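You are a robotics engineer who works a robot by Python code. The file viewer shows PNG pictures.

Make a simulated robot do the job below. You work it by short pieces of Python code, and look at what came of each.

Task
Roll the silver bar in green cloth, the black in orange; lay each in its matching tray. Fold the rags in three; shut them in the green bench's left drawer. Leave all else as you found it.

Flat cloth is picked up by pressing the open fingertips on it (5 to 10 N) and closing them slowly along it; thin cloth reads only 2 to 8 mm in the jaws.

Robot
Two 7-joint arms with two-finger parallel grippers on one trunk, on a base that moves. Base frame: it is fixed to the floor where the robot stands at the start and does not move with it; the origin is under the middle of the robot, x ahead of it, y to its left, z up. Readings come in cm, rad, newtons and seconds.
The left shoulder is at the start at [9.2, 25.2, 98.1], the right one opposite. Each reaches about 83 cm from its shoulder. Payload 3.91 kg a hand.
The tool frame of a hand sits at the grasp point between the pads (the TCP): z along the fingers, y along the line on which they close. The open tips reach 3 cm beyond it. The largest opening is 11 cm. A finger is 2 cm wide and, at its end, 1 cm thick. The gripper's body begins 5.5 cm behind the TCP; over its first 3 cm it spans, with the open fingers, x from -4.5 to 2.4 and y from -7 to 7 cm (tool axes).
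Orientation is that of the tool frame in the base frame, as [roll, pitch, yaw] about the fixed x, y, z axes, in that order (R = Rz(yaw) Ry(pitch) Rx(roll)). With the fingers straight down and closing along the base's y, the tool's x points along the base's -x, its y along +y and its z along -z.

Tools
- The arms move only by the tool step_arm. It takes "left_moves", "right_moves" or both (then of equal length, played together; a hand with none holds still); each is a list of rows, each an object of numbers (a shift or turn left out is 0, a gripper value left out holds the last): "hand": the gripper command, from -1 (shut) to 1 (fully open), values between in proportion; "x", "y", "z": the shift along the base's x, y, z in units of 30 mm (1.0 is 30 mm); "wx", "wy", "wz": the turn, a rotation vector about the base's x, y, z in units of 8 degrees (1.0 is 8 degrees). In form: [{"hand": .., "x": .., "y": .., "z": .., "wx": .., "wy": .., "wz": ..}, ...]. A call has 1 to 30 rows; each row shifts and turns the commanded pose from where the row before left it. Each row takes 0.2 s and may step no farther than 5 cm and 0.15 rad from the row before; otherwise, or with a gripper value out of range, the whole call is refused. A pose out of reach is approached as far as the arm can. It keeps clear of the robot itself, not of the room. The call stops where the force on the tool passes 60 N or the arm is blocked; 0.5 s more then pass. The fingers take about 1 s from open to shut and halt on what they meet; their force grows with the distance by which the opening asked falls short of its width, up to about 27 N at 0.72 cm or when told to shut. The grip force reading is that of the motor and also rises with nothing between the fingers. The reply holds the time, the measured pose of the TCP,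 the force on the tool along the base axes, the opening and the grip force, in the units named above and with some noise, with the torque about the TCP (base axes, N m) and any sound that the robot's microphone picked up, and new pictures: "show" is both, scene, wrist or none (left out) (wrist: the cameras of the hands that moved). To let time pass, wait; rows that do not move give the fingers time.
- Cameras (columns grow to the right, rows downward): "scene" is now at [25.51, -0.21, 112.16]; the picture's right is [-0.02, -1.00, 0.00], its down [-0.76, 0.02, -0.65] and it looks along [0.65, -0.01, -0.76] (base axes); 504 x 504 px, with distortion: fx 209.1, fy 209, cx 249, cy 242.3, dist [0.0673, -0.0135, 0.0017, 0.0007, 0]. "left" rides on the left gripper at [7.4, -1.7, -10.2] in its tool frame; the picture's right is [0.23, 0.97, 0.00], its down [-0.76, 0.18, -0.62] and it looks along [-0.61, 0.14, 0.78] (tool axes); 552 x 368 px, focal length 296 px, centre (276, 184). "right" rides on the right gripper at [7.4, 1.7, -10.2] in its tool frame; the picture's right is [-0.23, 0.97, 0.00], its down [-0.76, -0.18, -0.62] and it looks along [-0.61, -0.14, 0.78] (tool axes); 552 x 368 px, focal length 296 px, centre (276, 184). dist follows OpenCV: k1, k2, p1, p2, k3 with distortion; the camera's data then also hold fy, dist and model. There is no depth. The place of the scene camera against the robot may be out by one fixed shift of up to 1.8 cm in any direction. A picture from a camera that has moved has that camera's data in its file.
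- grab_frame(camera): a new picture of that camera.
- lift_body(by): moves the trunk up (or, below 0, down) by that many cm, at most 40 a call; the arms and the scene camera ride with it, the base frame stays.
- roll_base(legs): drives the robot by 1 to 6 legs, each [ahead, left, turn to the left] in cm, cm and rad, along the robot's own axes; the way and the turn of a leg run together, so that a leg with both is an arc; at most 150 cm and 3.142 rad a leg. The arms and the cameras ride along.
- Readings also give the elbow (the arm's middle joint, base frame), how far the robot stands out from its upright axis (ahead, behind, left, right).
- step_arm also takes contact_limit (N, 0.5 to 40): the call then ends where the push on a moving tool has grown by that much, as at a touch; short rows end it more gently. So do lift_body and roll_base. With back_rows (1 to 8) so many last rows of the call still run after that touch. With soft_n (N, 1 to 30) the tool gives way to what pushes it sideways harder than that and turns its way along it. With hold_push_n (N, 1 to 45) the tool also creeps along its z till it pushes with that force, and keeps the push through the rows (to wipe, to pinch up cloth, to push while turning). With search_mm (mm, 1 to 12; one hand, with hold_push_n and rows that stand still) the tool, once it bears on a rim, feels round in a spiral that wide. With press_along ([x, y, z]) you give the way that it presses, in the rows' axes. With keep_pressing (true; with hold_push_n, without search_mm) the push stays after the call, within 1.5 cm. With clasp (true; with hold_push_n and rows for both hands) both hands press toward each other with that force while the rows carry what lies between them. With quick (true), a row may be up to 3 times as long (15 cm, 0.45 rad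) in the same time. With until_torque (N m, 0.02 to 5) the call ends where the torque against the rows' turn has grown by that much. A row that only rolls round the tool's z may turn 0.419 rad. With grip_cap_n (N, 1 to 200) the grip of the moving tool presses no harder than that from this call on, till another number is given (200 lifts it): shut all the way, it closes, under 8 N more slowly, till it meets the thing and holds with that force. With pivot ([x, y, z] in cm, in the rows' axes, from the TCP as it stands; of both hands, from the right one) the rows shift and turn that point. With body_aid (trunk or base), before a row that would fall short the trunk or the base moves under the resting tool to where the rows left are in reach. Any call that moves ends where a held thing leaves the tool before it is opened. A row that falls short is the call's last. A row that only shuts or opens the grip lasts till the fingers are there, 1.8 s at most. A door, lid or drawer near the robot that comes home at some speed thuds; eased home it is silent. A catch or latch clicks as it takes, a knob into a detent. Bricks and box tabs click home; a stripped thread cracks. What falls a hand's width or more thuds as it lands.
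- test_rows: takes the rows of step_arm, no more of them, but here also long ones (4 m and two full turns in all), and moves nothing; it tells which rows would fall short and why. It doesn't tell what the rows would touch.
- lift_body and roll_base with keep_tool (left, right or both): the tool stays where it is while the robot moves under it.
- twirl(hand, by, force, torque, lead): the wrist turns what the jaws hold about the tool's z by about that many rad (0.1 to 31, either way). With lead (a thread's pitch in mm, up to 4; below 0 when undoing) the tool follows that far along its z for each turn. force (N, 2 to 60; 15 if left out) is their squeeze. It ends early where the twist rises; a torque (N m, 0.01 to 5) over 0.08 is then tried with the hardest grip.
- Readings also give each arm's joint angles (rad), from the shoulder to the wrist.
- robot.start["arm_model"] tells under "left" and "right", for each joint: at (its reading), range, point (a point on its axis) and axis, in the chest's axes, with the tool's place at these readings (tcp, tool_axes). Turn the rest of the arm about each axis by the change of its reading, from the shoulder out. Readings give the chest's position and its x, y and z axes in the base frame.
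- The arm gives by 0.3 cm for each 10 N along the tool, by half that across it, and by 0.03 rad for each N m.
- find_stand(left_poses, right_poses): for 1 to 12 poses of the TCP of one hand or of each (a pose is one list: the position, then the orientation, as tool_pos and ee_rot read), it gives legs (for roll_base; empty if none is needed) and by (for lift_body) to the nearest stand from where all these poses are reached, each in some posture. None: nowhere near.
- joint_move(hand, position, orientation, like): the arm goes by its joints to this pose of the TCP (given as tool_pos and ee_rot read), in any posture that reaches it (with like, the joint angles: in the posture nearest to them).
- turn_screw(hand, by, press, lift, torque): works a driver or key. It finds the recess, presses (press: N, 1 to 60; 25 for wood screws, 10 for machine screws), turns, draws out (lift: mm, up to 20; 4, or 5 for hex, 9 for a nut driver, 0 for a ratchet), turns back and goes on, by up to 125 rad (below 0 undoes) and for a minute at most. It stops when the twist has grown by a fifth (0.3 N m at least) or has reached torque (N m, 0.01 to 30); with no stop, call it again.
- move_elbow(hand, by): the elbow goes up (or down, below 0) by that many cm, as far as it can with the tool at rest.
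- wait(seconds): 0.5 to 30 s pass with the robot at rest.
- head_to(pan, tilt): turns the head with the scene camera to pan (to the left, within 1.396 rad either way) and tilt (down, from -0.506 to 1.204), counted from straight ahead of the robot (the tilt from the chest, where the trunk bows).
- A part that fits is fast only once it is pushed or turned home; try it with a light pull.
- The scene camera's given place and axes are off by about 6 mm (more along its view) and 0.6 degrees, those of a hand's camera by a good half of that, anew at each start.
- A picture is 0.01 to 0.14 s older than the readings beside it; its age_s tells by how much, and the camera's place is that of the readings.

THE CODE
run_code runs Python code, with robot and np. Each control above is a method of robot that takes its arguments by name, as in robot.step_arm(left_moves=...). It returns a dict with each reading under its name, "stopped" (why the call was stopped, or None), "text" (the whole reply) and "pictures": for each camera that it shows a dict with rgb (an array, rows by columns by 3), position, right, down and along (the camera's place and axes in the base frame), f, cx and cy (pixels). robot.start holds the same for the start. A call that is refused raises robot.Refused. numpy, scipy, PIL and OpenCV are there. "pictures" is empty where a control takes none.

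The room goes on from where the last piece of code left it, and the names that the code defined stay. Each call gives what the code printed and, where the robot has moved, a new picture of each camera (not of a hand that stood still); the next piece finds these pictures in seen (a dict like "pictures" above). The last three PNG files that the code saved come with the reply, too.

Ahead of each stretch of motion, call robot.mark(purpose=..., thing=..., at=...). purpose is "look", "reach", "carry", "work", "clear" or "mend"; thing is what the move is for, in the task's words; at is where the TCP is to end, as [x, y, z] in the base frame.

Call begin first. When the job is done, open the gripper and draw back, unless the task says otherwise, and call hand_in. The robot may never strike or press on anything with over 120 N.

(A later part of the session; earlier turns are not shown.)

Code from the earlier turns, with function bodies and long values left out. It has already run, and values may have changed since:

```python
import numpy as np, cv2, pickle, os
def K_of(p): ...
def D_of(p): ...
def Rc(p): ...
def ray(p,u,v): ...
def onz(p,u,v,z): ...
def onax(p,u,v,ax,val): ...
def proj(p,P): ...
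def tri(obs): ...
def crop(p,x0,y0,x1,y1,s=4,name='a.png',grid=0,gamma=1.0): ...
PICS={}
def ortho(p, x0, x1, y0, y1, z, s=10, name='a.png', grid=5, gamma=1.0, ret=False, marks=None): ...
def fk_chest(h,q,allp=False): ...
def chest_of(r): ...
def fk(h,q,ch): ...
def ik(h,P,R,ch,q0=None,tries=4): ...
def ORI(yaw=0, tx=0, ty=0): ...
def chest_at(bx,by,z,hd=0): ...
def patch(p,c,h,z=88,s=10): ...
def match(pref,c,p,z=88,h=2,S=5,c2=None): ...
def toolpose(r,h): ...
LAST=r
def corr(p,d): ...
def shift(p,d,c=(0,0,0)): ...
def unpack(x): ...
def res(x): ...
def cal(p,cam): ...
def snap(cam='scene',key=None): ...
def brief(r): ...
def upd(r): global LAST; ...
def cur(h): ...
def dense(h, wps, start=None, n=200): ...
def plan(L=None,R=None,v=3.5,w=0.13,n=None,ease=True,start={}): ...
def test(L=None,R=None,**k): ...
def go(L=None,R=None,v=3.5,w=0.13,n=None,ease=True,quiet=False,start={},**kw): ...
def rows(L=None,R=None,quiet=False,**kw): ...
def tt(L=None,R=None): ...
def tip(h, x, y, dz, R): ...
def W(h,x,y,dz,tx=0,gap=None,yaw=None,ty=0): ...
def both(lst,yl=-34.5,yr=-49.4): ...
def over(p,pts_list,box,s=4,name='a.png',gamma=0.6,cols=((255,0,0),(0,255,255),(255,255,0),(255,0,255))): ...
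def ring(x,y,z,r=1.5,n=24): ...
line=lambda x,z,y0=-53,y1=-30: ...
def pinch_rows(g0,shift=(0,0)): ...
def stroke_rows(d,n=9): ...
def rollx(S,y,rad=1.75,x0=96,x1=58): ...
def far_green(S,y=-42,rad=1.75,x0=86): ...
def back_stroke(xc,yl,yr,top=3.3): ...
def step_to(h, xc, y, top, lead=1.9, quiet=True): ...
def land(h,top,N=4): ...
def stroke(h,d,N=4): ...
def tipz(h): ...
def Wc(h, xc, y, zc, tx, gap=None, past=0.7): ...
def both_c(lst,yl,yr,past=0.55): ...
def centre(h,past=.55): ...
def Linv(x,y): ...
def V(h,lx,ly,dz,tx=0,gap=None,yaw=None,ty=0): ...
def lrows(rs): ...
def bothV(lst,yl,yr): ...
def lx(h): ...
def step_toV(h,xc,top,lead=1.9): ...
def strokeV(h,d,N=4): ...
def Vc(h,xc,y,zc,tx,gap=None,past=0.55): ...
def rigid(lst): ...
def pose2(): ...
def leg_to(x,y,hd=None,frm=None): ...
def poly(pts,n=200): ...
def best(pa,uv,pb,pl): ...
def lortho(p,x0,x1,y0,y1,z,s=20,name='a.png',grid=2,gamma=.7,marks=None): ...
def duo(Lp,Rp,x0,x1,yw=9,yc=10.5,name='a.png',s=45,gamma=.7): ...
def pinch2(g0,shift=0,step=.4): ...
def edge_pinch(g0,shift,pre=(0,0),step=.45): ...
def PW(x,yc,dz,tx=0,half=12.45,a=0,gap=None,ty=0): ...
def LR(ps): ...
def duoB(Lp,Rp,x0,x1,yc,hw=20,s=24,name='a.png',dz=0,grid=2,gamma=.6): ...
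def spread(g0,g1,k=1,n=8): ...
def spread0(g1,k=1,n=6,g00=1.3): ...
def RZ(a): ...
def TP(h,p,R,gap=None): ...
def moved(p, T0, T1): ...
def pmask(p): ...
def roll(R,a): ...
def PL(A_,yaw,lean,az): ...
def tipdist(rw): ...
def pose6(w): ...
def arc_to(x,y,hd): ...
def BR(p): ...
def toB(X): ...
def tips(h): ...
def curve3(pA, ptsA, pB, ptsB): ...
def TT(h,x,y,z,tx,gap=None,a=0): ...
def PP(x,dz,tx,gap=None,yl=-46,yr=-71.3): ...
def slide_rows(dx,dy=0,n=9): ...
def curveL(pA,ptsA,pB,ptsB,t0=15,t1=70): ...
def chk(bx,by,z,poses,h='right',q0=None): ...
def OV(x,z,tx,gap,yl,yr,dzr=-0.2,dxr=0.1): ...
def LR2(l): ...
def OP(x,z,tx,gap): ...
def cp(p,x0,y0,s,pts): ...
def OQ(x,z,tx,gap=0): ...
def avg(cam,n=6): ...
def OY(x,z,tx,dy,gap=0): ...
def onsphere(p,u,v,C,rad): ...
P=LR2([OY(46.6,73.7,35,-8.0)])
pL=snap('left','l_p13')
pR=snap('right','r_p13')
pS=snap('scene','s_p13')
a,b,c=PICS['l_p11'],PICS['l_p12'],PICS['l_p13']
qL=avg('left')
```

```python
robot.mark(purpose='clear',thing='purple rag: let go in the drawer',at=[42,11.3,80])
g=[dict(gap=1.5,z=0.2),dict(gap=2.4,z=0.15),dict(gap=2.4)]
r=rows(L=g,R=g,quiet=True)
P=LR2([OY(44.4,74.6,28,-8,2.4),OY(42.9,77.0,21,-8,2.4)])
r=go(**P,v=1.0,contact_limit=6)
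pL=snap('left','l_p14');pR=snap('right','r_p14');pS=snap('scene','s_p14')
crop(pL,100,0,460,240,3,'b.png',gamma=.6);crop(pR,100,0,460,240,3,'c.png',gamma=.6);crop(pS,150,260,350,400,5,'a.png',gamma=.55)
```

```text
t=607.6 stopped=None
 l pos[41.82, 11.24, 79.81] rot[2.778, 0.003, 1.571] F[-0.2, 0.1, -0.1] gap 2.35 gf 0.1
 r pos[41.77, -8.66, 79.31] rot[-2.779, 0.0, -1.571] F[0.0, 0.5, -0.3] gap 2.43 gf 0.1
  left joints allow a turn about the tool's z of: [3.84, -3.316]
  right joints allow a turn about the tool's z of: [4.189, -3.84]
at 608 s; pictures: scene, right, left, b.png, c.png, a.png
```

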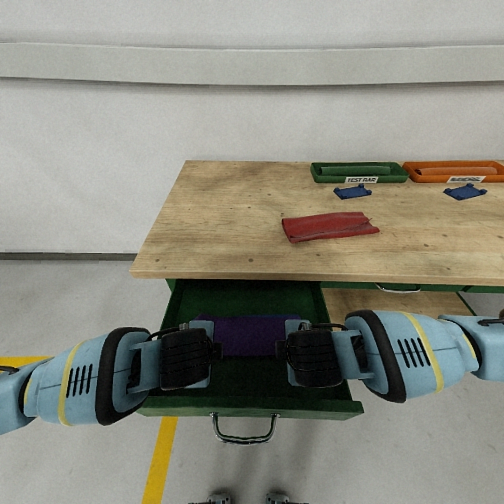

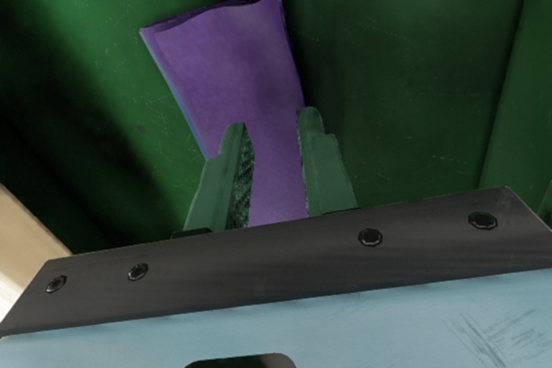

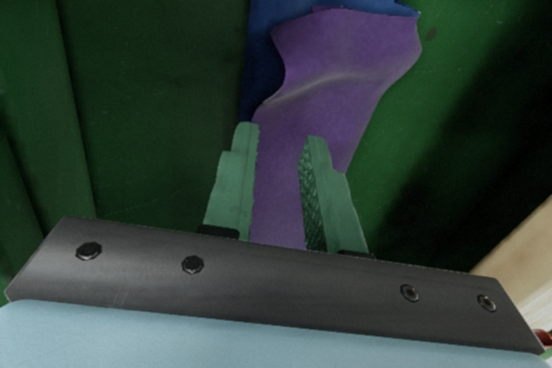

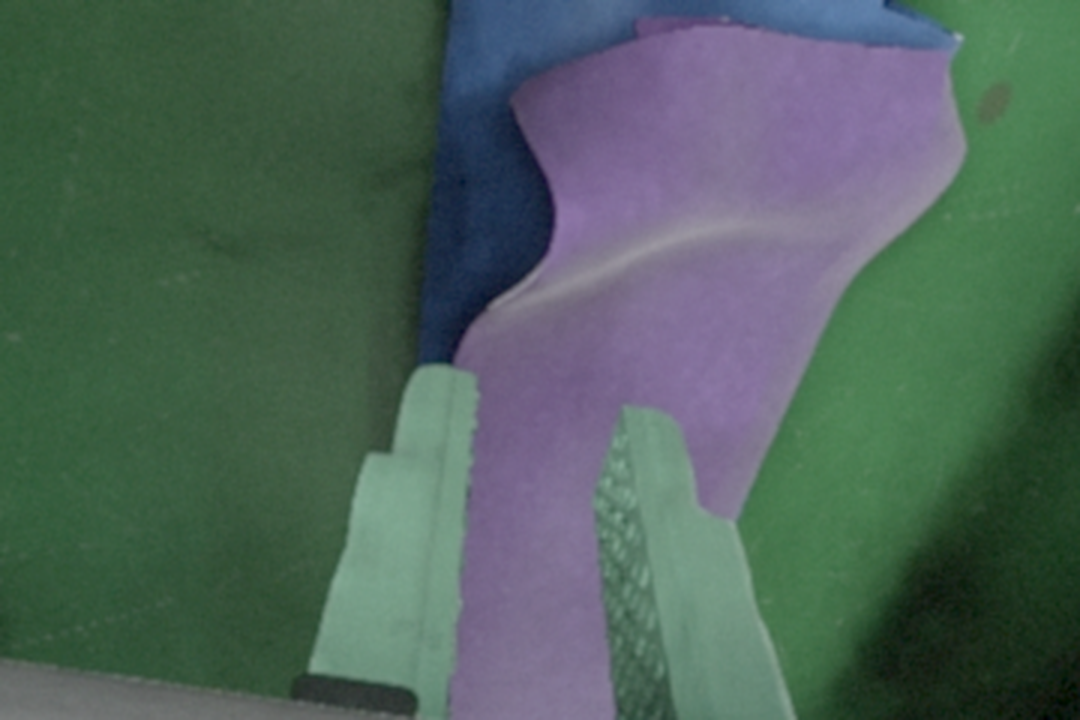

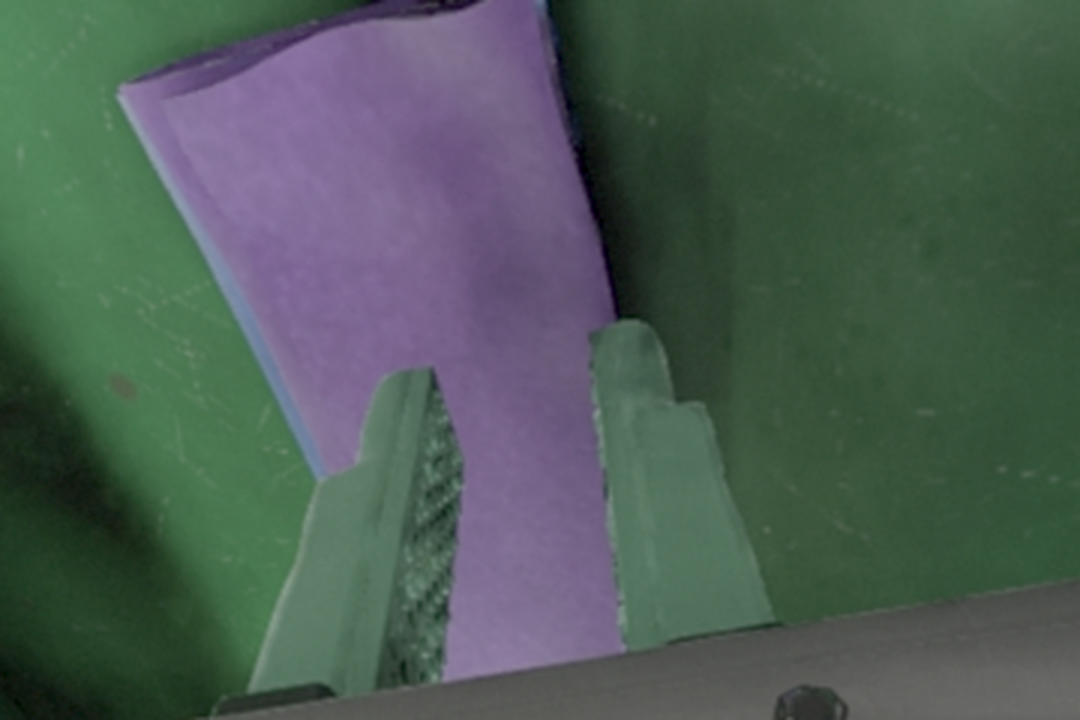

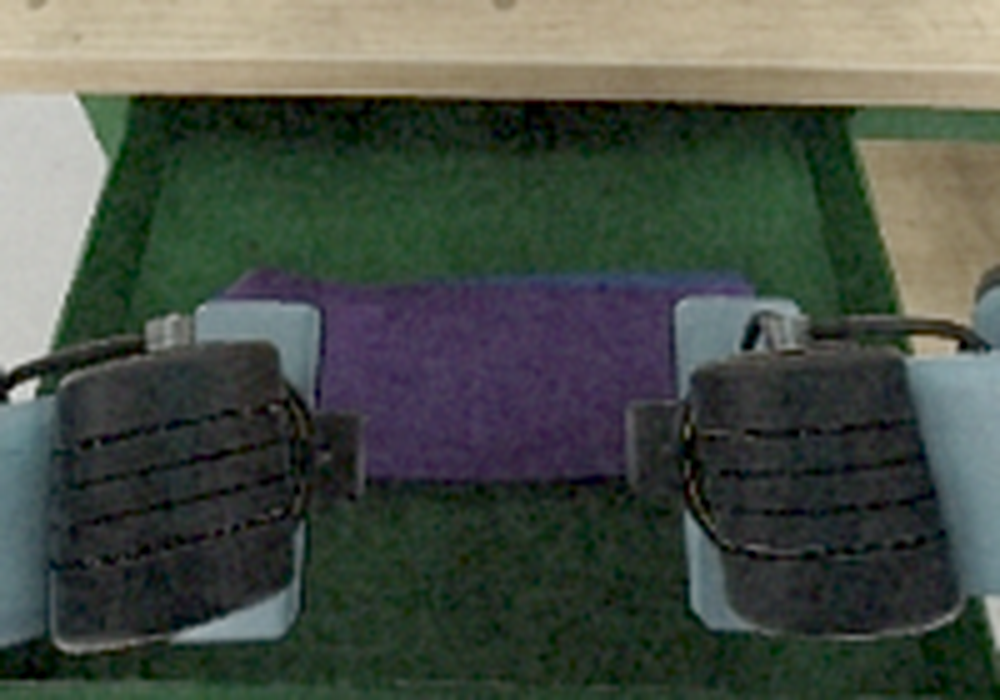

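```python
qL0=np.array(LAST['left_joint angles']);qR0=np.array(LAST['right_joint angles'])
for bx,by in ((8,-10),(9,-13),(10,-16)):
    PL=[('press25',TT('left',77.8,-15.5,87,25)),('press35',TT('left',77.8,-15.5,87,35)),('over',TT('left',58.3,-3,86,80)),('lift',TT('left',55,0,94,60)),('start',TT('left',54,12,80,50)),('lay',TT('left',47.5,12,74.5,36)),('out',TT('left',43,12,78,22))]
    PR=[('press25',TT('right',81.2,-33,87,25)),('press35',TT('right',81.2,-33,87,35)),('over',TT('right',58.3,-21,86,80)),('lift',TT('right',55,-18,94,60)),('start',TT('right',54,-7,80,50)),('lay',TT('right',47.5,-7,74.5,36)),('out',TT('right',43,-7,78,22))]
    print(bx,by,'L',chk(bx,by,119.5,PL,'left',qL0));print('     R',chk(bx,by,119.5,PR,'right',qR0))
ortho(pS,66,90,-45,-5,86.9,24,'a.png',grid=5,gamma=0.6)
```

```text
8 -10 L press25:0.8/el0.23 press35:0.0/el0.64 over:0.0/el1.91 lift:0.0/el2.31 start:0.0/el2.17 lay:0.0/el2.19 out:0.0/el2.34
     R press25:0.0/el0.85 press35:0.0/el1.08 over:0.0/el1.97 lift:0.0/el2.28 start:0.0/el1.78 lay:0.0/el1.79 out:0.0/el1.93
9 -13 L press25:0.0/el0.61 press35:0.0/el0.89 over:0.0/el1.98 lift:0.0/el2.39 start:0.0/el2.20 lay:0.0/el2.22 out:0.0/el2.37
     R press25:0.0/el0.92 press35:0.0/el1.14 over:0.0/el1.95 lift:0.0/el2.24 start:0.0/el1.72 lay:0.0/el1.73 out:0.0/el1.86
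10 -16 L press25:0.0/el0.86 press35:0.0/el1.06 over:0.0/el2.04 lift:0.0/el2.46 start:0.0/el2.23 lay:0.0/el2.23 out:0.0/el2.39
     R press25:0.0/el0.98 press35:0.0/el1.18 over:0.0/el1.91 lift:0.0/el2.19 start:0.0/el1.65 lay:0.0/el1.65 out:0.0/el1.79
at 608 s; pictures: a.png
```

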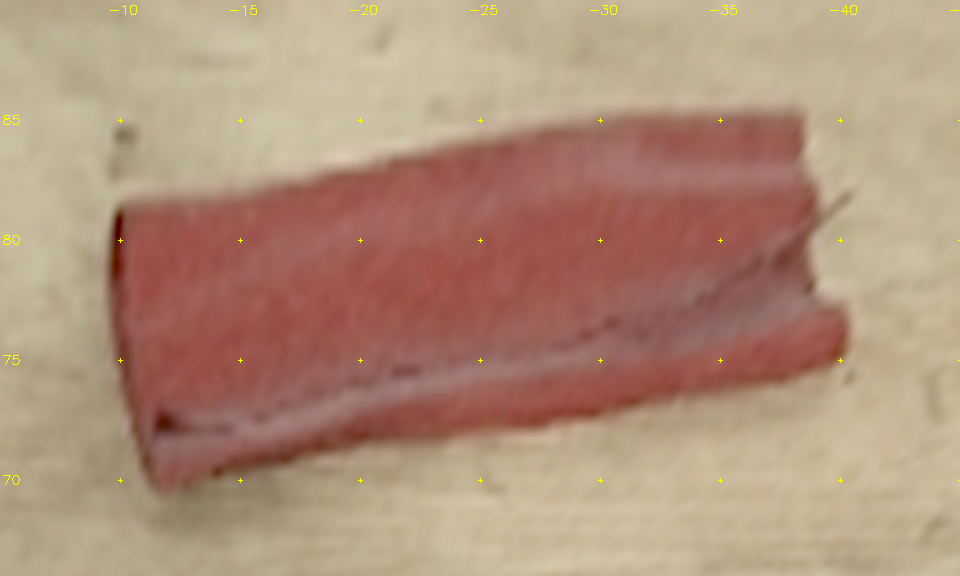

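```python
Lp=[TT('left',45,10.5,84,22,1.8),TT('left',54,5,92,26,0.8),TT('left',68,-2.0,93.5,30,0)]
Rp=[TT('right',45,-9,84,22,1.8),TT('right',55,-13,92,26,0.8),TT('right',70,-18.0,93.5,30,0)]
if 'every row' in tt(L=Lp,R=Rp):
    robot.mark(purpose='reach',thing='red rag',at=[76,-16.3,90])
    r=go(L=Lp,R=Rp,v=3.8)
    pS=snap('scene','s_p15');crop(pS,160,290,330,380,6,'a.png',gamma=.5)
    if not r['stopped']:
        r=upd(robot.roll_base(legs=[leg_to(9,-13,0)]));brief(r);print(pose2(),tips('left'),tips('right'))
pL=snap('left','l_r0');pR=snap('right','r_r0');pS=snap('scene','s_r0b')
crop(pL,100,0,460,240,3,'b.png',gamma=.7);crop(pR,100,0,460,240,3,'c.png',gamma=.7)
```

```text
9 rows: every row is in reach
t=610.4 stopped=None
 l pos[66.54, -2.0, 96.09] rot[2.62, 0.0, 1.569] F[-0.1, 0.1, 0.0] gap 0.00 gf 20.7
 r pos[68.54, -18.01, 96.13] rot[-2.615, 0.002, -1.569] F[0.0, 0.5, -0.2] gap 0.00 gf 18.4
  left joints allow a turn about the tool's z of: [2.793, -2.967]
  right joints allow a turn about the tool's z of: [4.712, -2.618]
t=612.1 stopped=None
 l pos[69.97, -16.54, 96.02] rot[2.62, 0.0, 1.562] F[-0.1, -0.2, -0.2] gap 0.00 gf 21.8
 r pos[71.87, -32.57, 96.06] rot[-2.614, 0.004, -1.576] F[0.2, 0.0, -0.4] gap 0.00 gf 18.5
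[  9.25 -12.85  -0.  ] [ 71.46 -16.55  93.42] [ 73.38 -32.57  93.47]
at 612 s; pictures: scene, right, left, a.png, b.png, c.png
```

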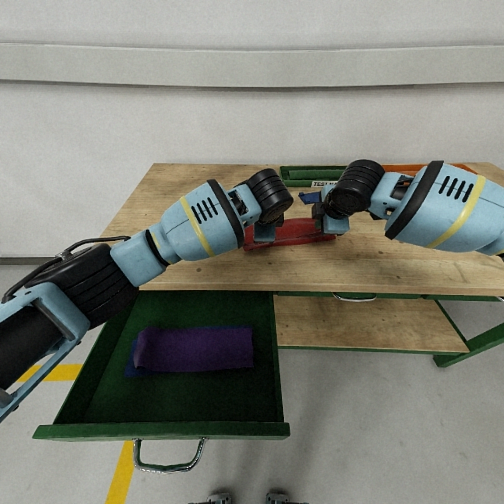

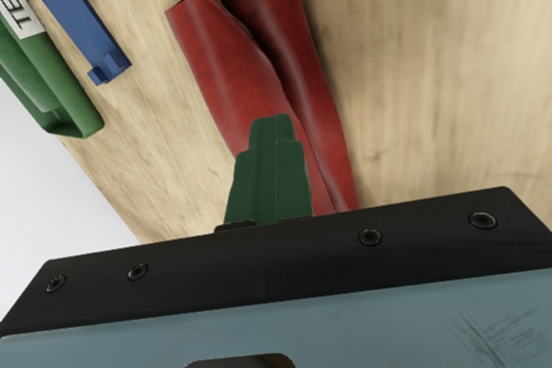

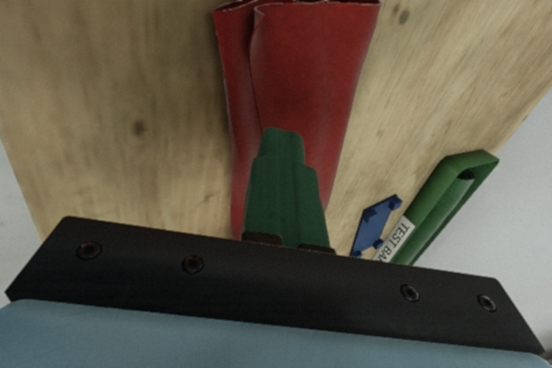

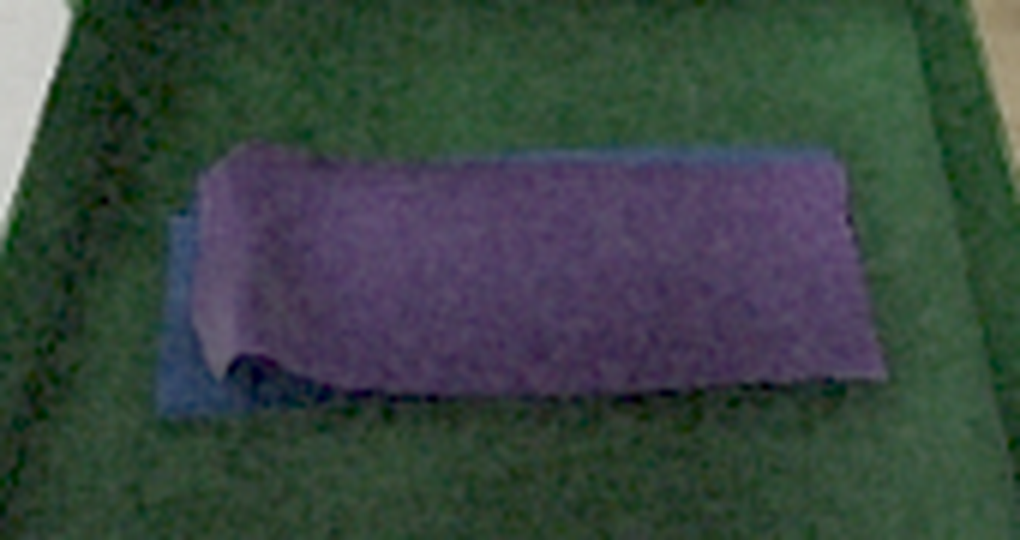

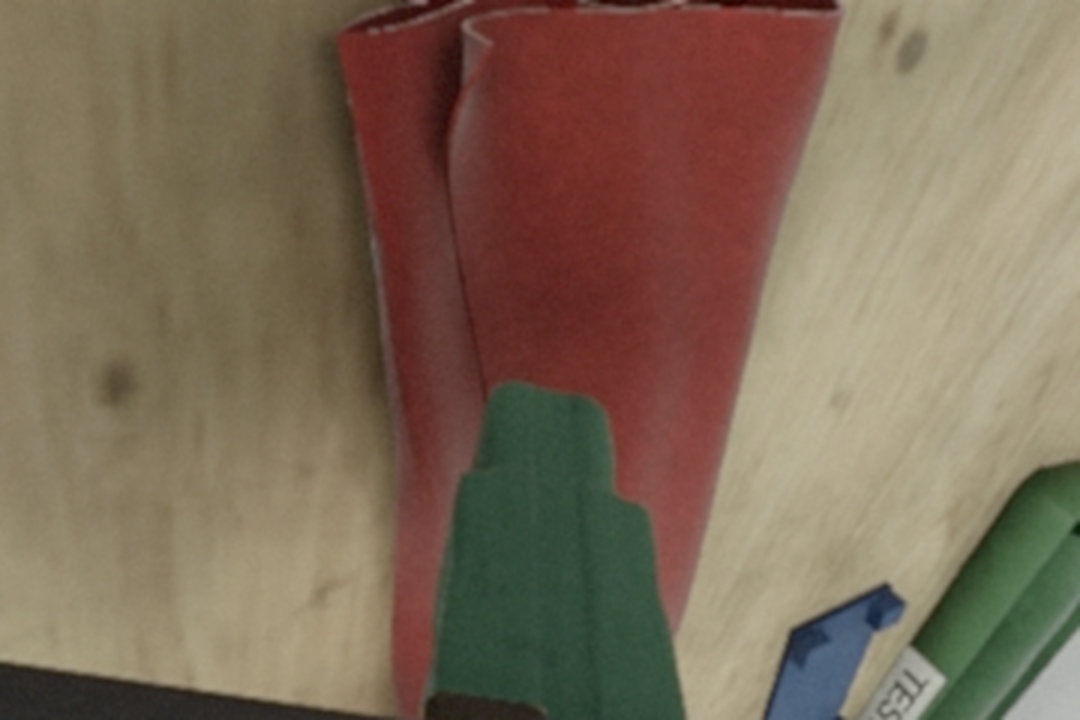

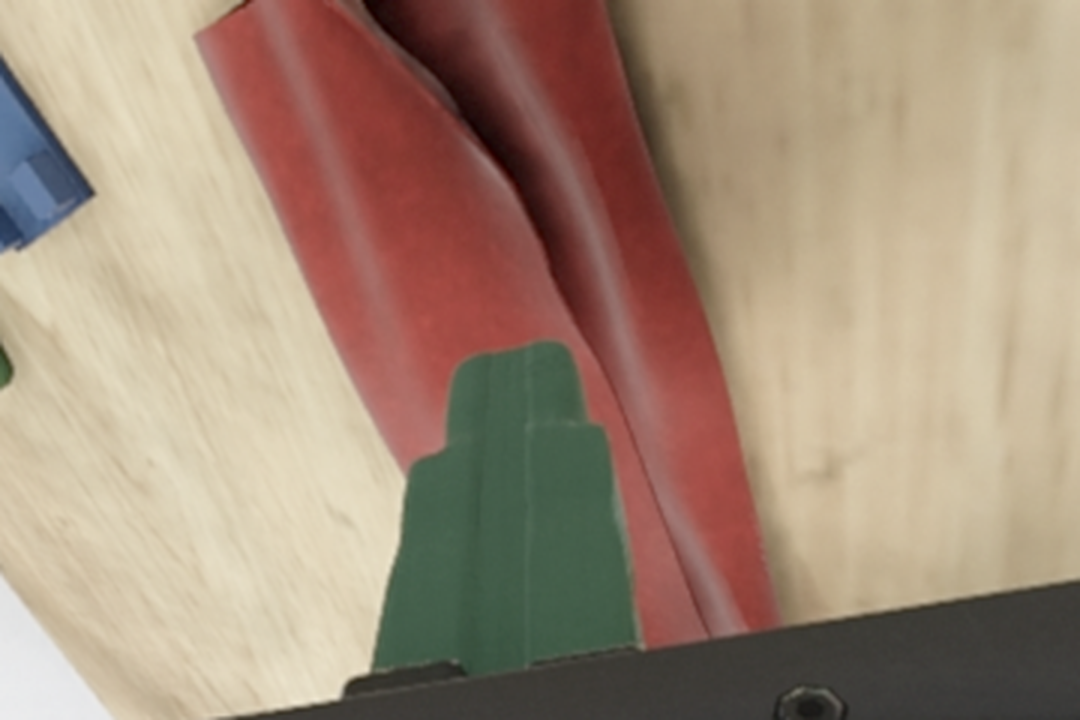

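```python
qS=avg('scene',8);PICS['s_r0avg']=qS
crop(qS,115,315,175,385,14,'a.png',gamma=.45,grid=5)
crop(PICS['s_p15'],180,305,230,365,16,'b.png',gamma=.45,grid=5)
print('L fold',[onz(pL,u,v,87.0).round(1).tolist() for u,v in cp(pL,100,0,3,[(338,38),(375,240),(395,480),(395,660)])])
print('L flap',[onz(pL,u,v,87.5).round(1).tolist() for u,v in cp(pL,100,0,3,[(462,25),(448,170),(480,380)])])
print('R fold',[onz(pR,u,v,86.5).round(1).tolist() for u,v in cp(pR,100,0,3,[(607,5),(660,180),(722,370),(778,620)])])
print('R flap',[onz(pR,u,v,87.0).round(1).tolist() for u,v in cp(pR,100,0,3,[(362,2),(510,180),(590,350),(660,500),(708,635)])])
```

```text
L fold [[70.0, -12.3, 87.0], [71.1, -16.0, 87.0], [72.4, -22.3, 87.0], [73.4, -29.3, 87.0]]
L flap [[72.1, -11.7, 87.5], [72.3, -14.3, 87.5], [74.0, -19.2, 87.5]]
R fold [[74.4, -36.9, 86.5], [73.9, -33.6, 86.5], [73.0, -29.1, 86.5], [72.1, -21.0, 86.5]]
R flap [[79.9, -37.9, 87.0], [77.2, -34.0, 87.0], [76.1, -29.8, 87.0], [74.9, -25.3, 87.0], [74.1, -20.3, 87.0]]
at 612 s; pictures: a.png, b.png
```

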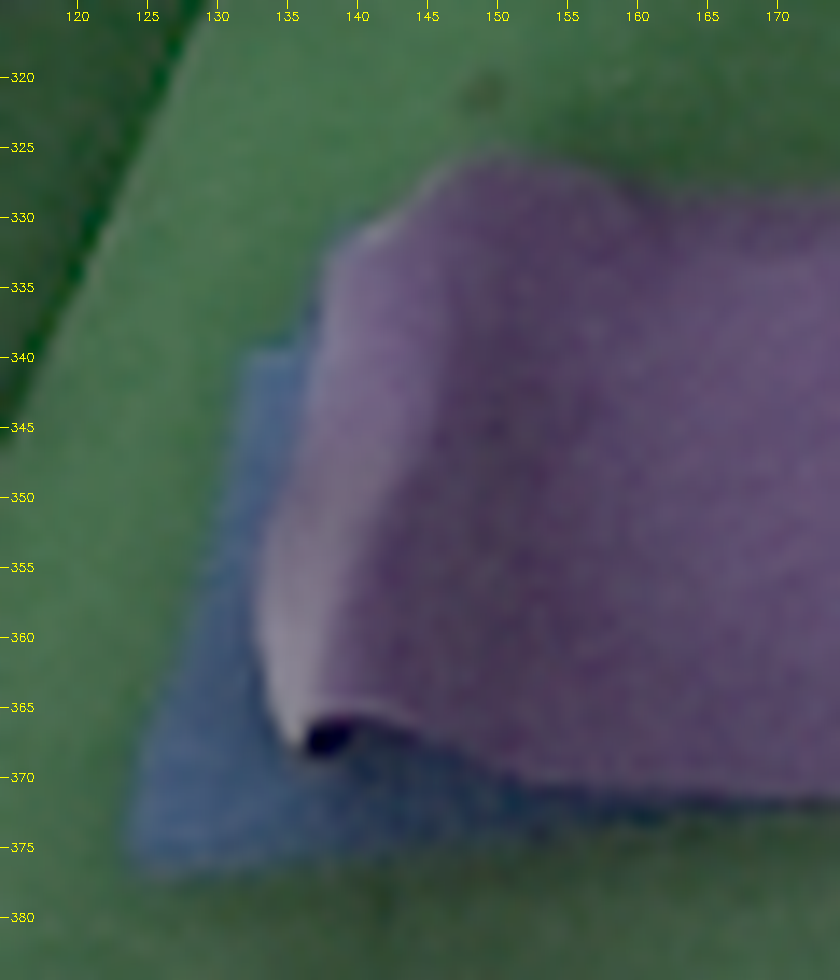

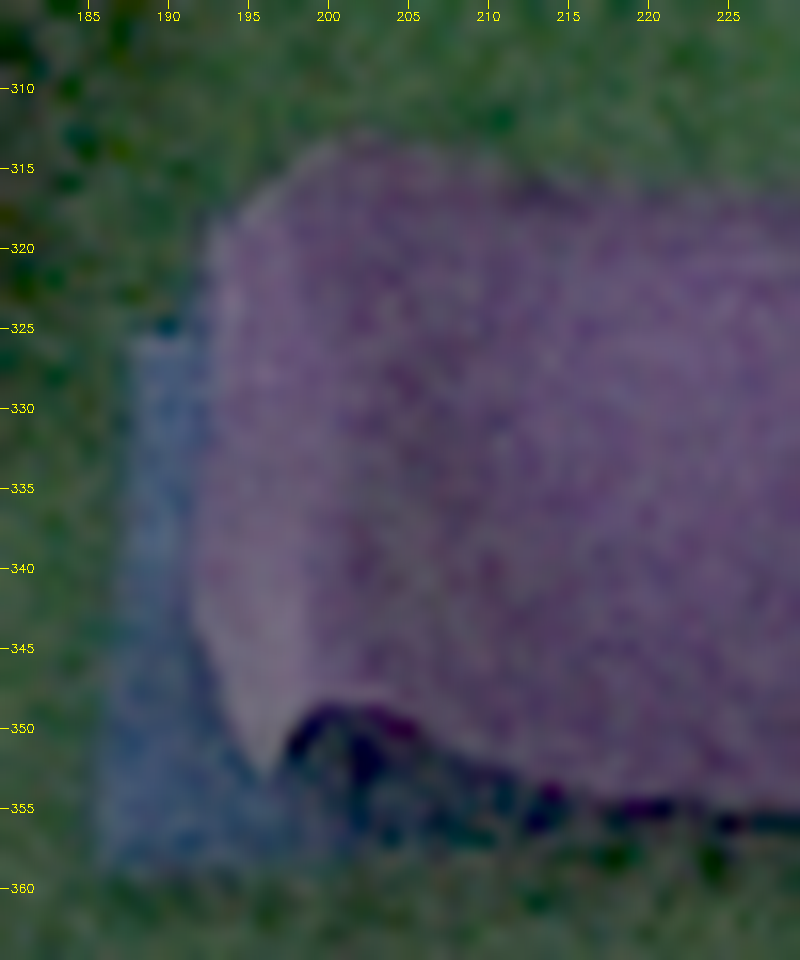

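```python
Lp=[W('left',76.6,-16.3,3.4,30,0),W('left',77.7,-16.3,1.15,30,0)]
Rp=[W('right',79.2,-33,3.4,30,0),W('right',80.4,-33,1.15,30,0)]
Le=W('left',63.7,4.5,1.0,30,0);Re=W('right',63.7,-12.45,1.0,30,0)
if 'every row' in tt(L=Lp+[Le],R=Rp+[Re]):
    robot.mark(purpose='reach',thing='red rag',at=list(Lp[-1][0]))
    r=go(L=Lp,R=Rp,v=2.0)
pL=snap('left','l_r1');pR=snap('right','r_r1')
crop(pL,100,0,460,240,3,'b.png',gamma=.7);crop(pR,100,0,460,240,3,'c.png',gamma=.7)
```

```text
16 rows: every row is in reach
t=613.9 stopped=None
 l pos[76.19, -16.11, 90.07] rot[2.622, 0.002, 1.572] F[0.1, 0.2, -0.1] gap 0.00 gf 21.0
 r pos[78.88, -32.9, 89.67] rot[-2.617, 0.002, -1.567] F[0.0, 0.6, -0.4] gap 0.00 gf 18.6
  left joints allow a turn about the tool's z of: [2.443, -3.316]
  right joints allow a turn about the tool's z of: [4.712, -2.269]
at 614 s; pictures: scene, right, left, b.png, c.png
```

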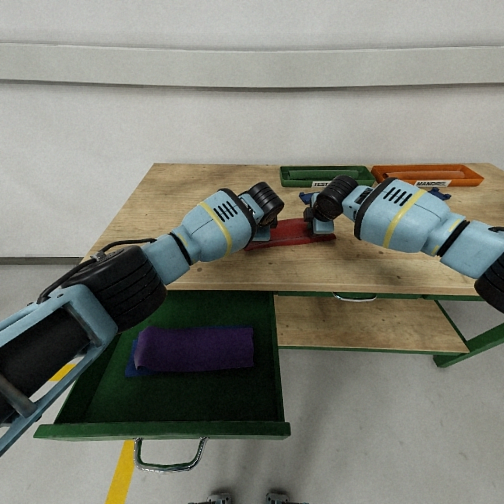

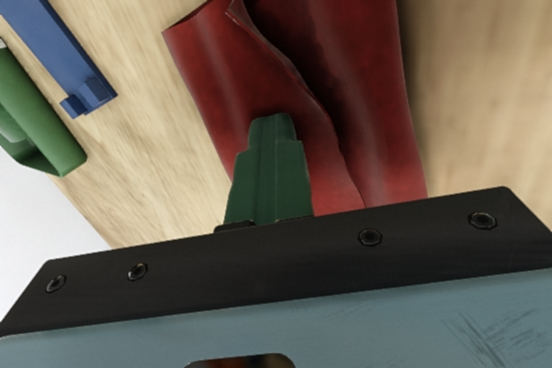

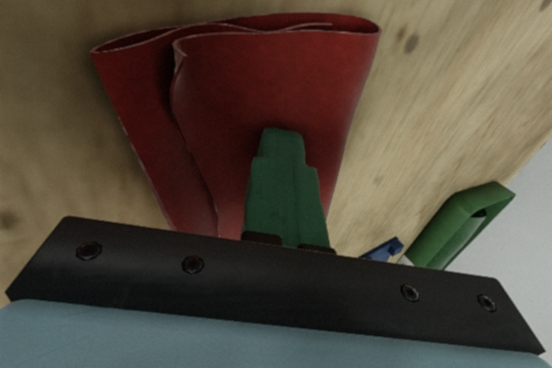

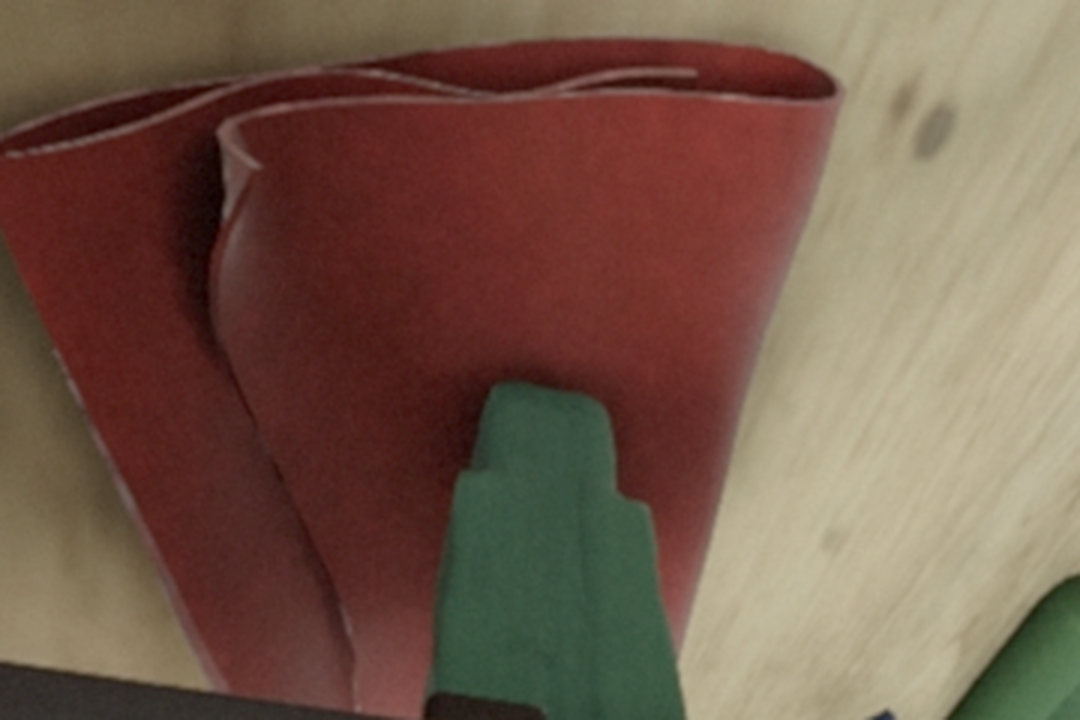

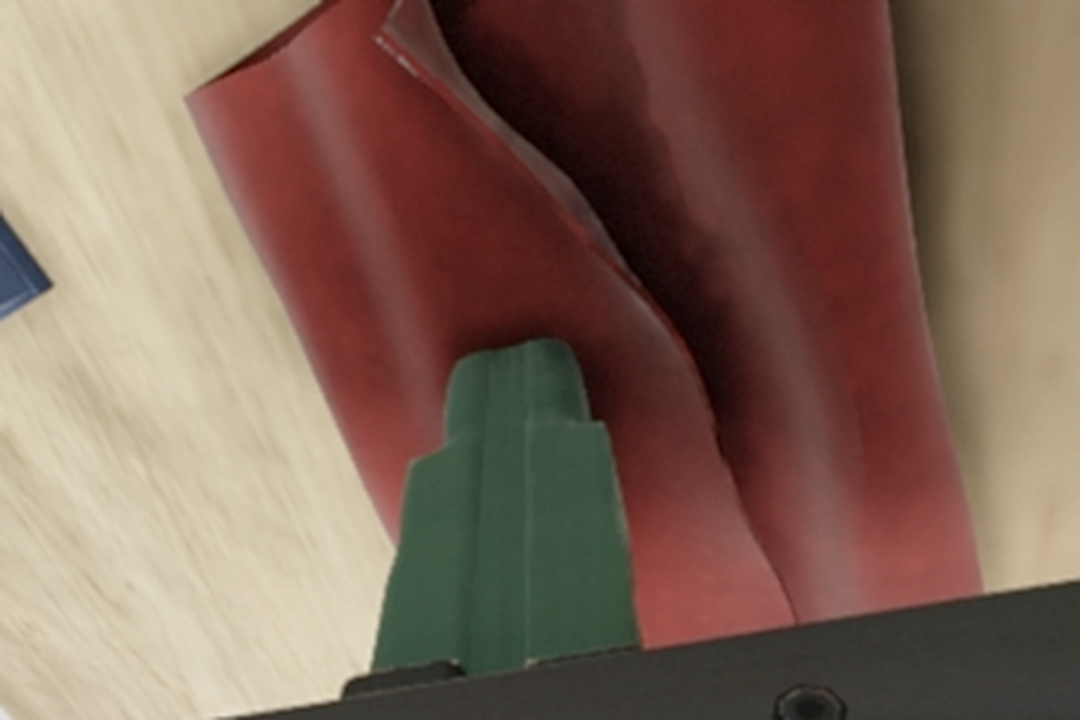

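```python
robot.mark(purpose='work',thing='red rag: slide it to the bench edge',at=[61,4.5,89.8])
r=rows(L=[{}]+slide_rows(-14.8,20.7,16),R=[{}]+slide_rows(-17.4,20.5,16),hold_push_n=3,press_along=[0,0,-1])
print(tips('left'),tips('right'))
pL=snap('left','l_r2');pR=snap('right','r_r2');pS=snap('scene','s_r2')
crop(pL,60,0,420,240,3,'b.png',gamma=.7);crop(pR,130,0,490,240,3,'c.png',gamma=.7)
ortho(pS,50,75,-25,18,86.6,22,'a.png',grid=5,gamma=0.7)
```

```text
t=618.3 stopped=None
 l pos[61.4, 4.55, 89.64] rot[2.616, 0.003, 1.569] F[0.0, -1.2, 2.2] gap 0.00 gf 21.6
 r pos[61.42, -12.49, 89.08] rot[-2.615, 0.0, -1.566] F[0.4, -0.6, 3.9] gap 0.00 gf 18.4
  left joints allow a turn about the tool's z of: [3.316, -4.014]
  right joints allow a turn about the tool's z of: [3.665, -3.316]
[62.91  4.54 87.04] [ 62.93 -12.48  86.49]
at 618 s; pictures: scene, right, left, b.png, c.png, a.png
```

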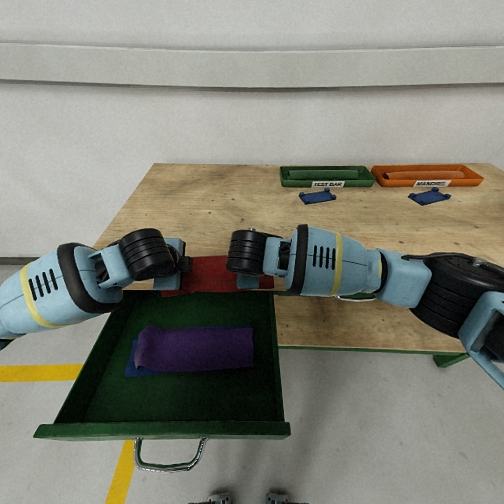

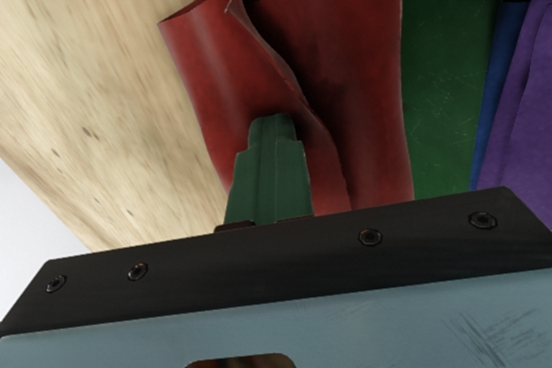

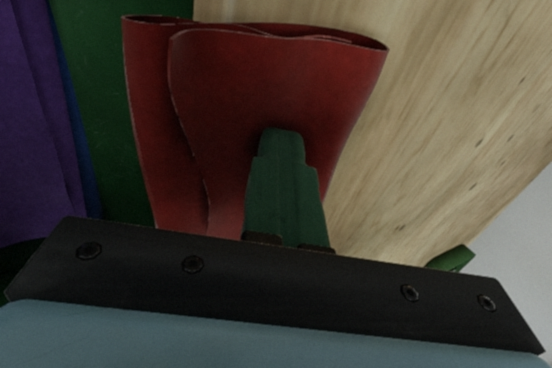

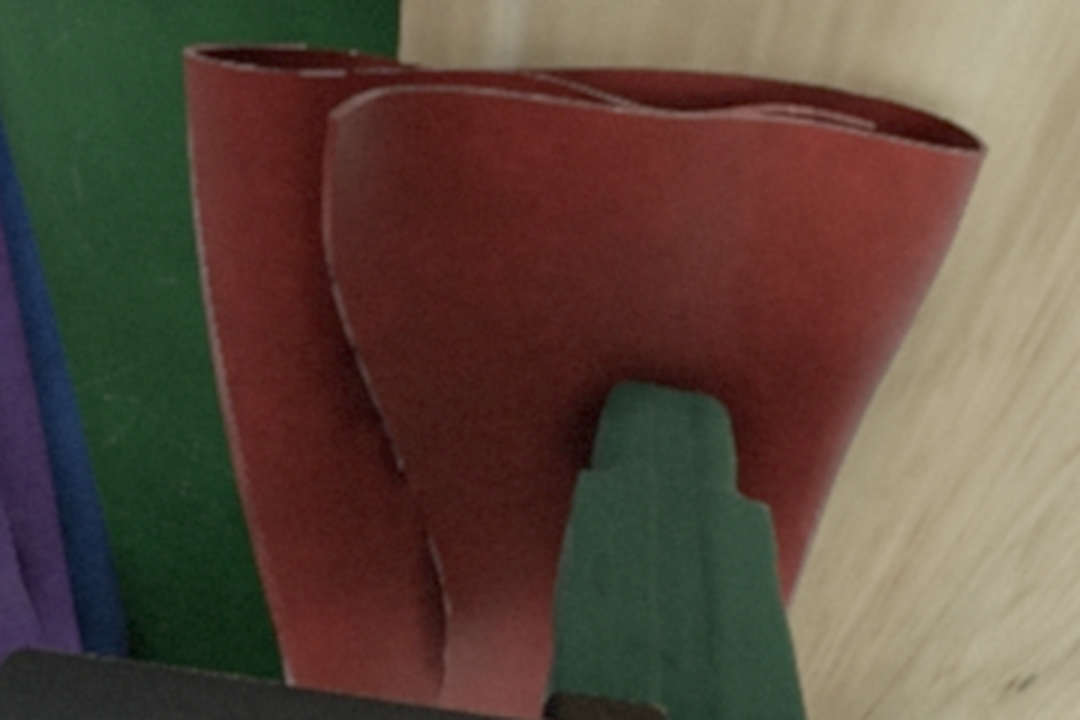

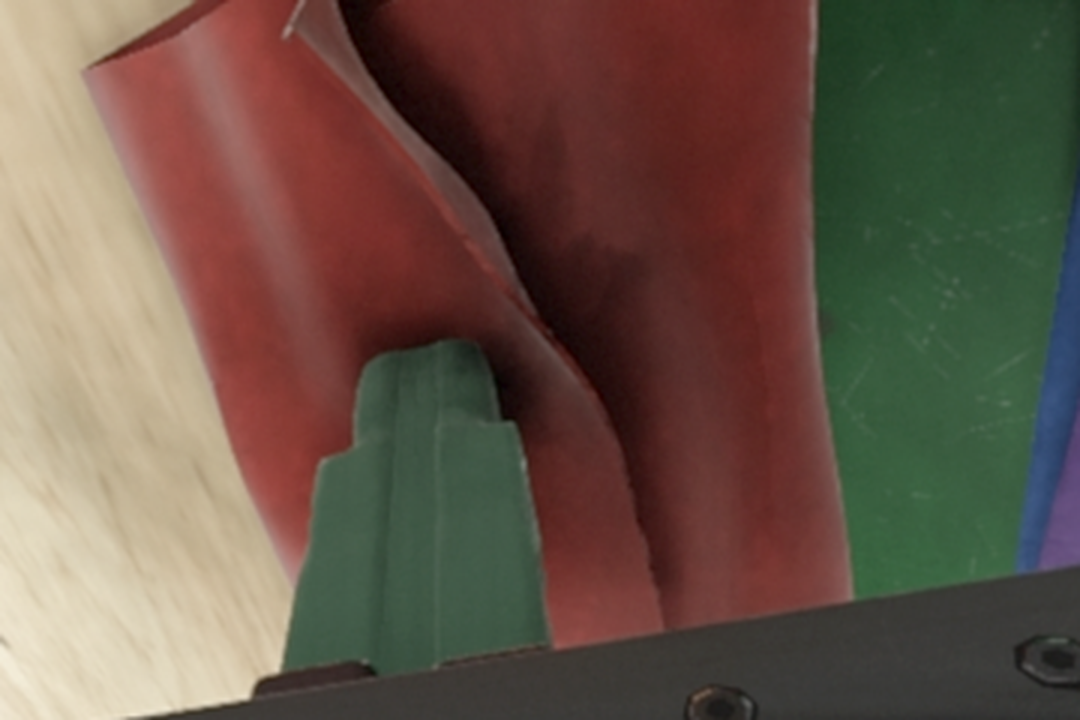

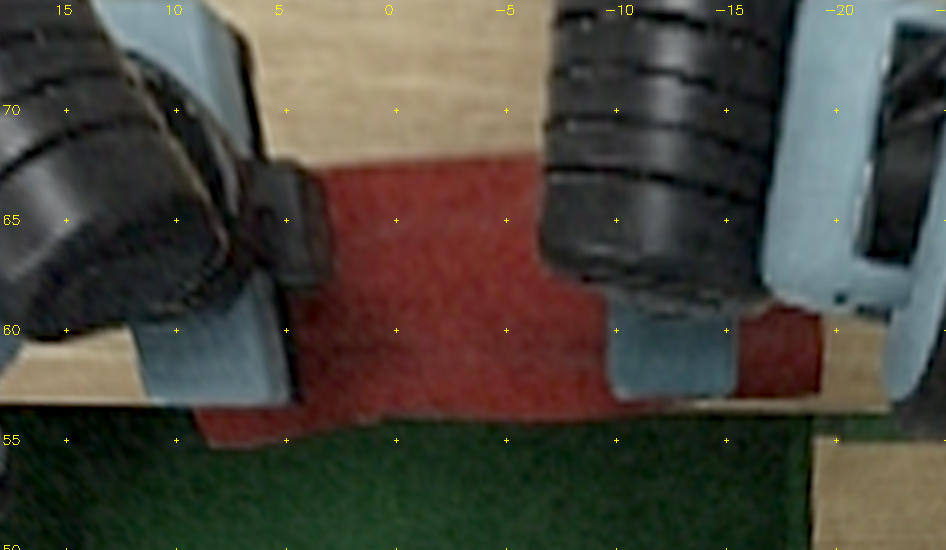

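```python
A=[(u,v) for u,v in proj(pS,np.array([[54.7,8.3,86.6],[55.0,5,86.6],[55.7,2,86.6],[56.1,-1,86.6],[55.9,-6,86.6],[56.2,-11,86.6],[56.7,-15,86.6],[56.9,-19.3,86.6]]))]
print('L fold',curve3(pS,A,pL,cp(pL,60,0,3,[(186,52),(205,280),(245,500),(288,680)])))
print('R fold',curve3(pS,A,pR,cp(pR,130,0,3,[(815,5),(812,200),(830,420),(852,595)])))
print('L flap',[onz(pL,u,v,87.5).round(1).tolist() for u,v in cp(pL,60,0,3,[(330,118),(335,290),(400,465),(448,620)])])
print('R flap',[onz(pR,u,v,87.1).round(1).tolist() for u,v in cp(pR,130,0,3,[(590,385),(635,500),(662,625)])])
print('L edge',onz(pL,60+402/3,20/3,82.6).round(1))
a,b,c=PICS['s_p15'],PICS['s_r0avg'],PICS['l_p14']
print('near corner',tri([(a,196,353.3),(b,136,368.3),(c,270.5,33)]))
print('crest',tri([(a,200.5,348.3),(b,139.5,365.4),(c,281,90)]))
print('flap corner',tri([(a,192.7,318.5),(b,138,332),(c,416.5,17)]))
print('blue corner',tri([(a,185.6,358.7),(b,123.3,377.3)]))
print([onz(b,u,v,72.4).round(1) for u,v in[(136,368.3),(152,370.5),(170,371.5),(133,356)]])
```

```text
L fold [[56.61  8.68 83.48]
 [56.55  5.84 84.03]
 [56.77  2.43 84.85]
 [57.52 -2.98 84.11]]
R fold [[ 57.32 -17.33  85.77]
 [ 57.32 -15.19  85.62]
 [ 57.   -11.98  85.5 ]
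 [ 56.45  -9.14  86.01]]
L flap [[57.3, 9.2, 87.5], [57.4, 7.3, 87.5], [58.3, 4.8, 87.5], [59.3, 1.5, 87.5]]
R flap [[59.9, -13.3, 87.1], [59.4, -11.3, 87.1], [59.2, -8.7, 87.1]]
L edge [59.7  9.2 82.6]
near corner (array([43.13, 15.22, 72.14]), [array([ 0.4, -1.2]), array([-0.5,  0.8]), array([-1.9, -0.9])])
crest (array([43.09, 13.4 , 75.2 ]), [array([ 1.1, -0.2]), array([-1.,  0.]), array([-0.7, -1.6])])
flap corner (array([51.69, 17.63, 73.18]), [array([0.4, 0. ]), array([-0.3,  0.1]), array([ 0.9, -1.1])])
blue corner (array([41.76, 17.91, 71.3 ]), [array([0. , 0.3]), array([-0. , -0.4])])
[array([43.2, 15.1, 72.4]), array([42.7, 11. , 72.4]), array([42.4,  6.5, 72.4]), array([46. , 16.9, 72.4])]
at 618 s; pictures: none, as the robot has not moved
```

```python
Lp=[TT('left',62.5,4.8,90,29,0),TT('left',52,11,90.5,20,0),TT('left',44.5,16.5,84,10,0),TT('left',43.2,17.3,75.0,6,0)]
Rp=[TT('right',62.5,-12.4,90,29,0),TT('right',53,-11.5,90.5,20,0),TT('right',46.6,-10.5,84,10,0),TT('right',46.0,-10.3,75.0,6,0)]
if 'every row' in tt(L=Lp+[TT('left',43.2,17.3,71.5,6,0)],R=Rp+[TT('right',46,-13,71.5,6,0)]):
    robot.mark(purpose='mend',thing='purple rag: smooth its arched end',at=list(Rp[-1][0]))
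    r=go(L=Lp,R=Rp,v=3.0)
pL=snap('left','l_m0');pR=snap('right','r_m0');pS=snap('scene','s_m0')
crop(pL,120,0,480,240,3,'b.png',gamma=.6);crop(pR,100,0,460,240,3,'c.png',gamma=.6)
```

```text
10 rows: every row is in reach
t=621.6 stopped=None
 l pos[42.88, 17.29, 77.75] rot[3.042, 0.0, 1.572] F[-0.1, 0.0, -0.3] gap 0.00 gf 21.8
 r pos[45.68, -10.22, 77.8] rot[-3.039, -0.007, -1.573] F[0.0, 0.7, -0.1] gap 0.00 gf 19.0
  left joints allow a turn about the tool's z of: [2.618, -4.712]
  right joints allow a turn about the tool's z of: [3.665, -3.316]
at 622 s; pictures: scene, right, left, b.png, c.png
```

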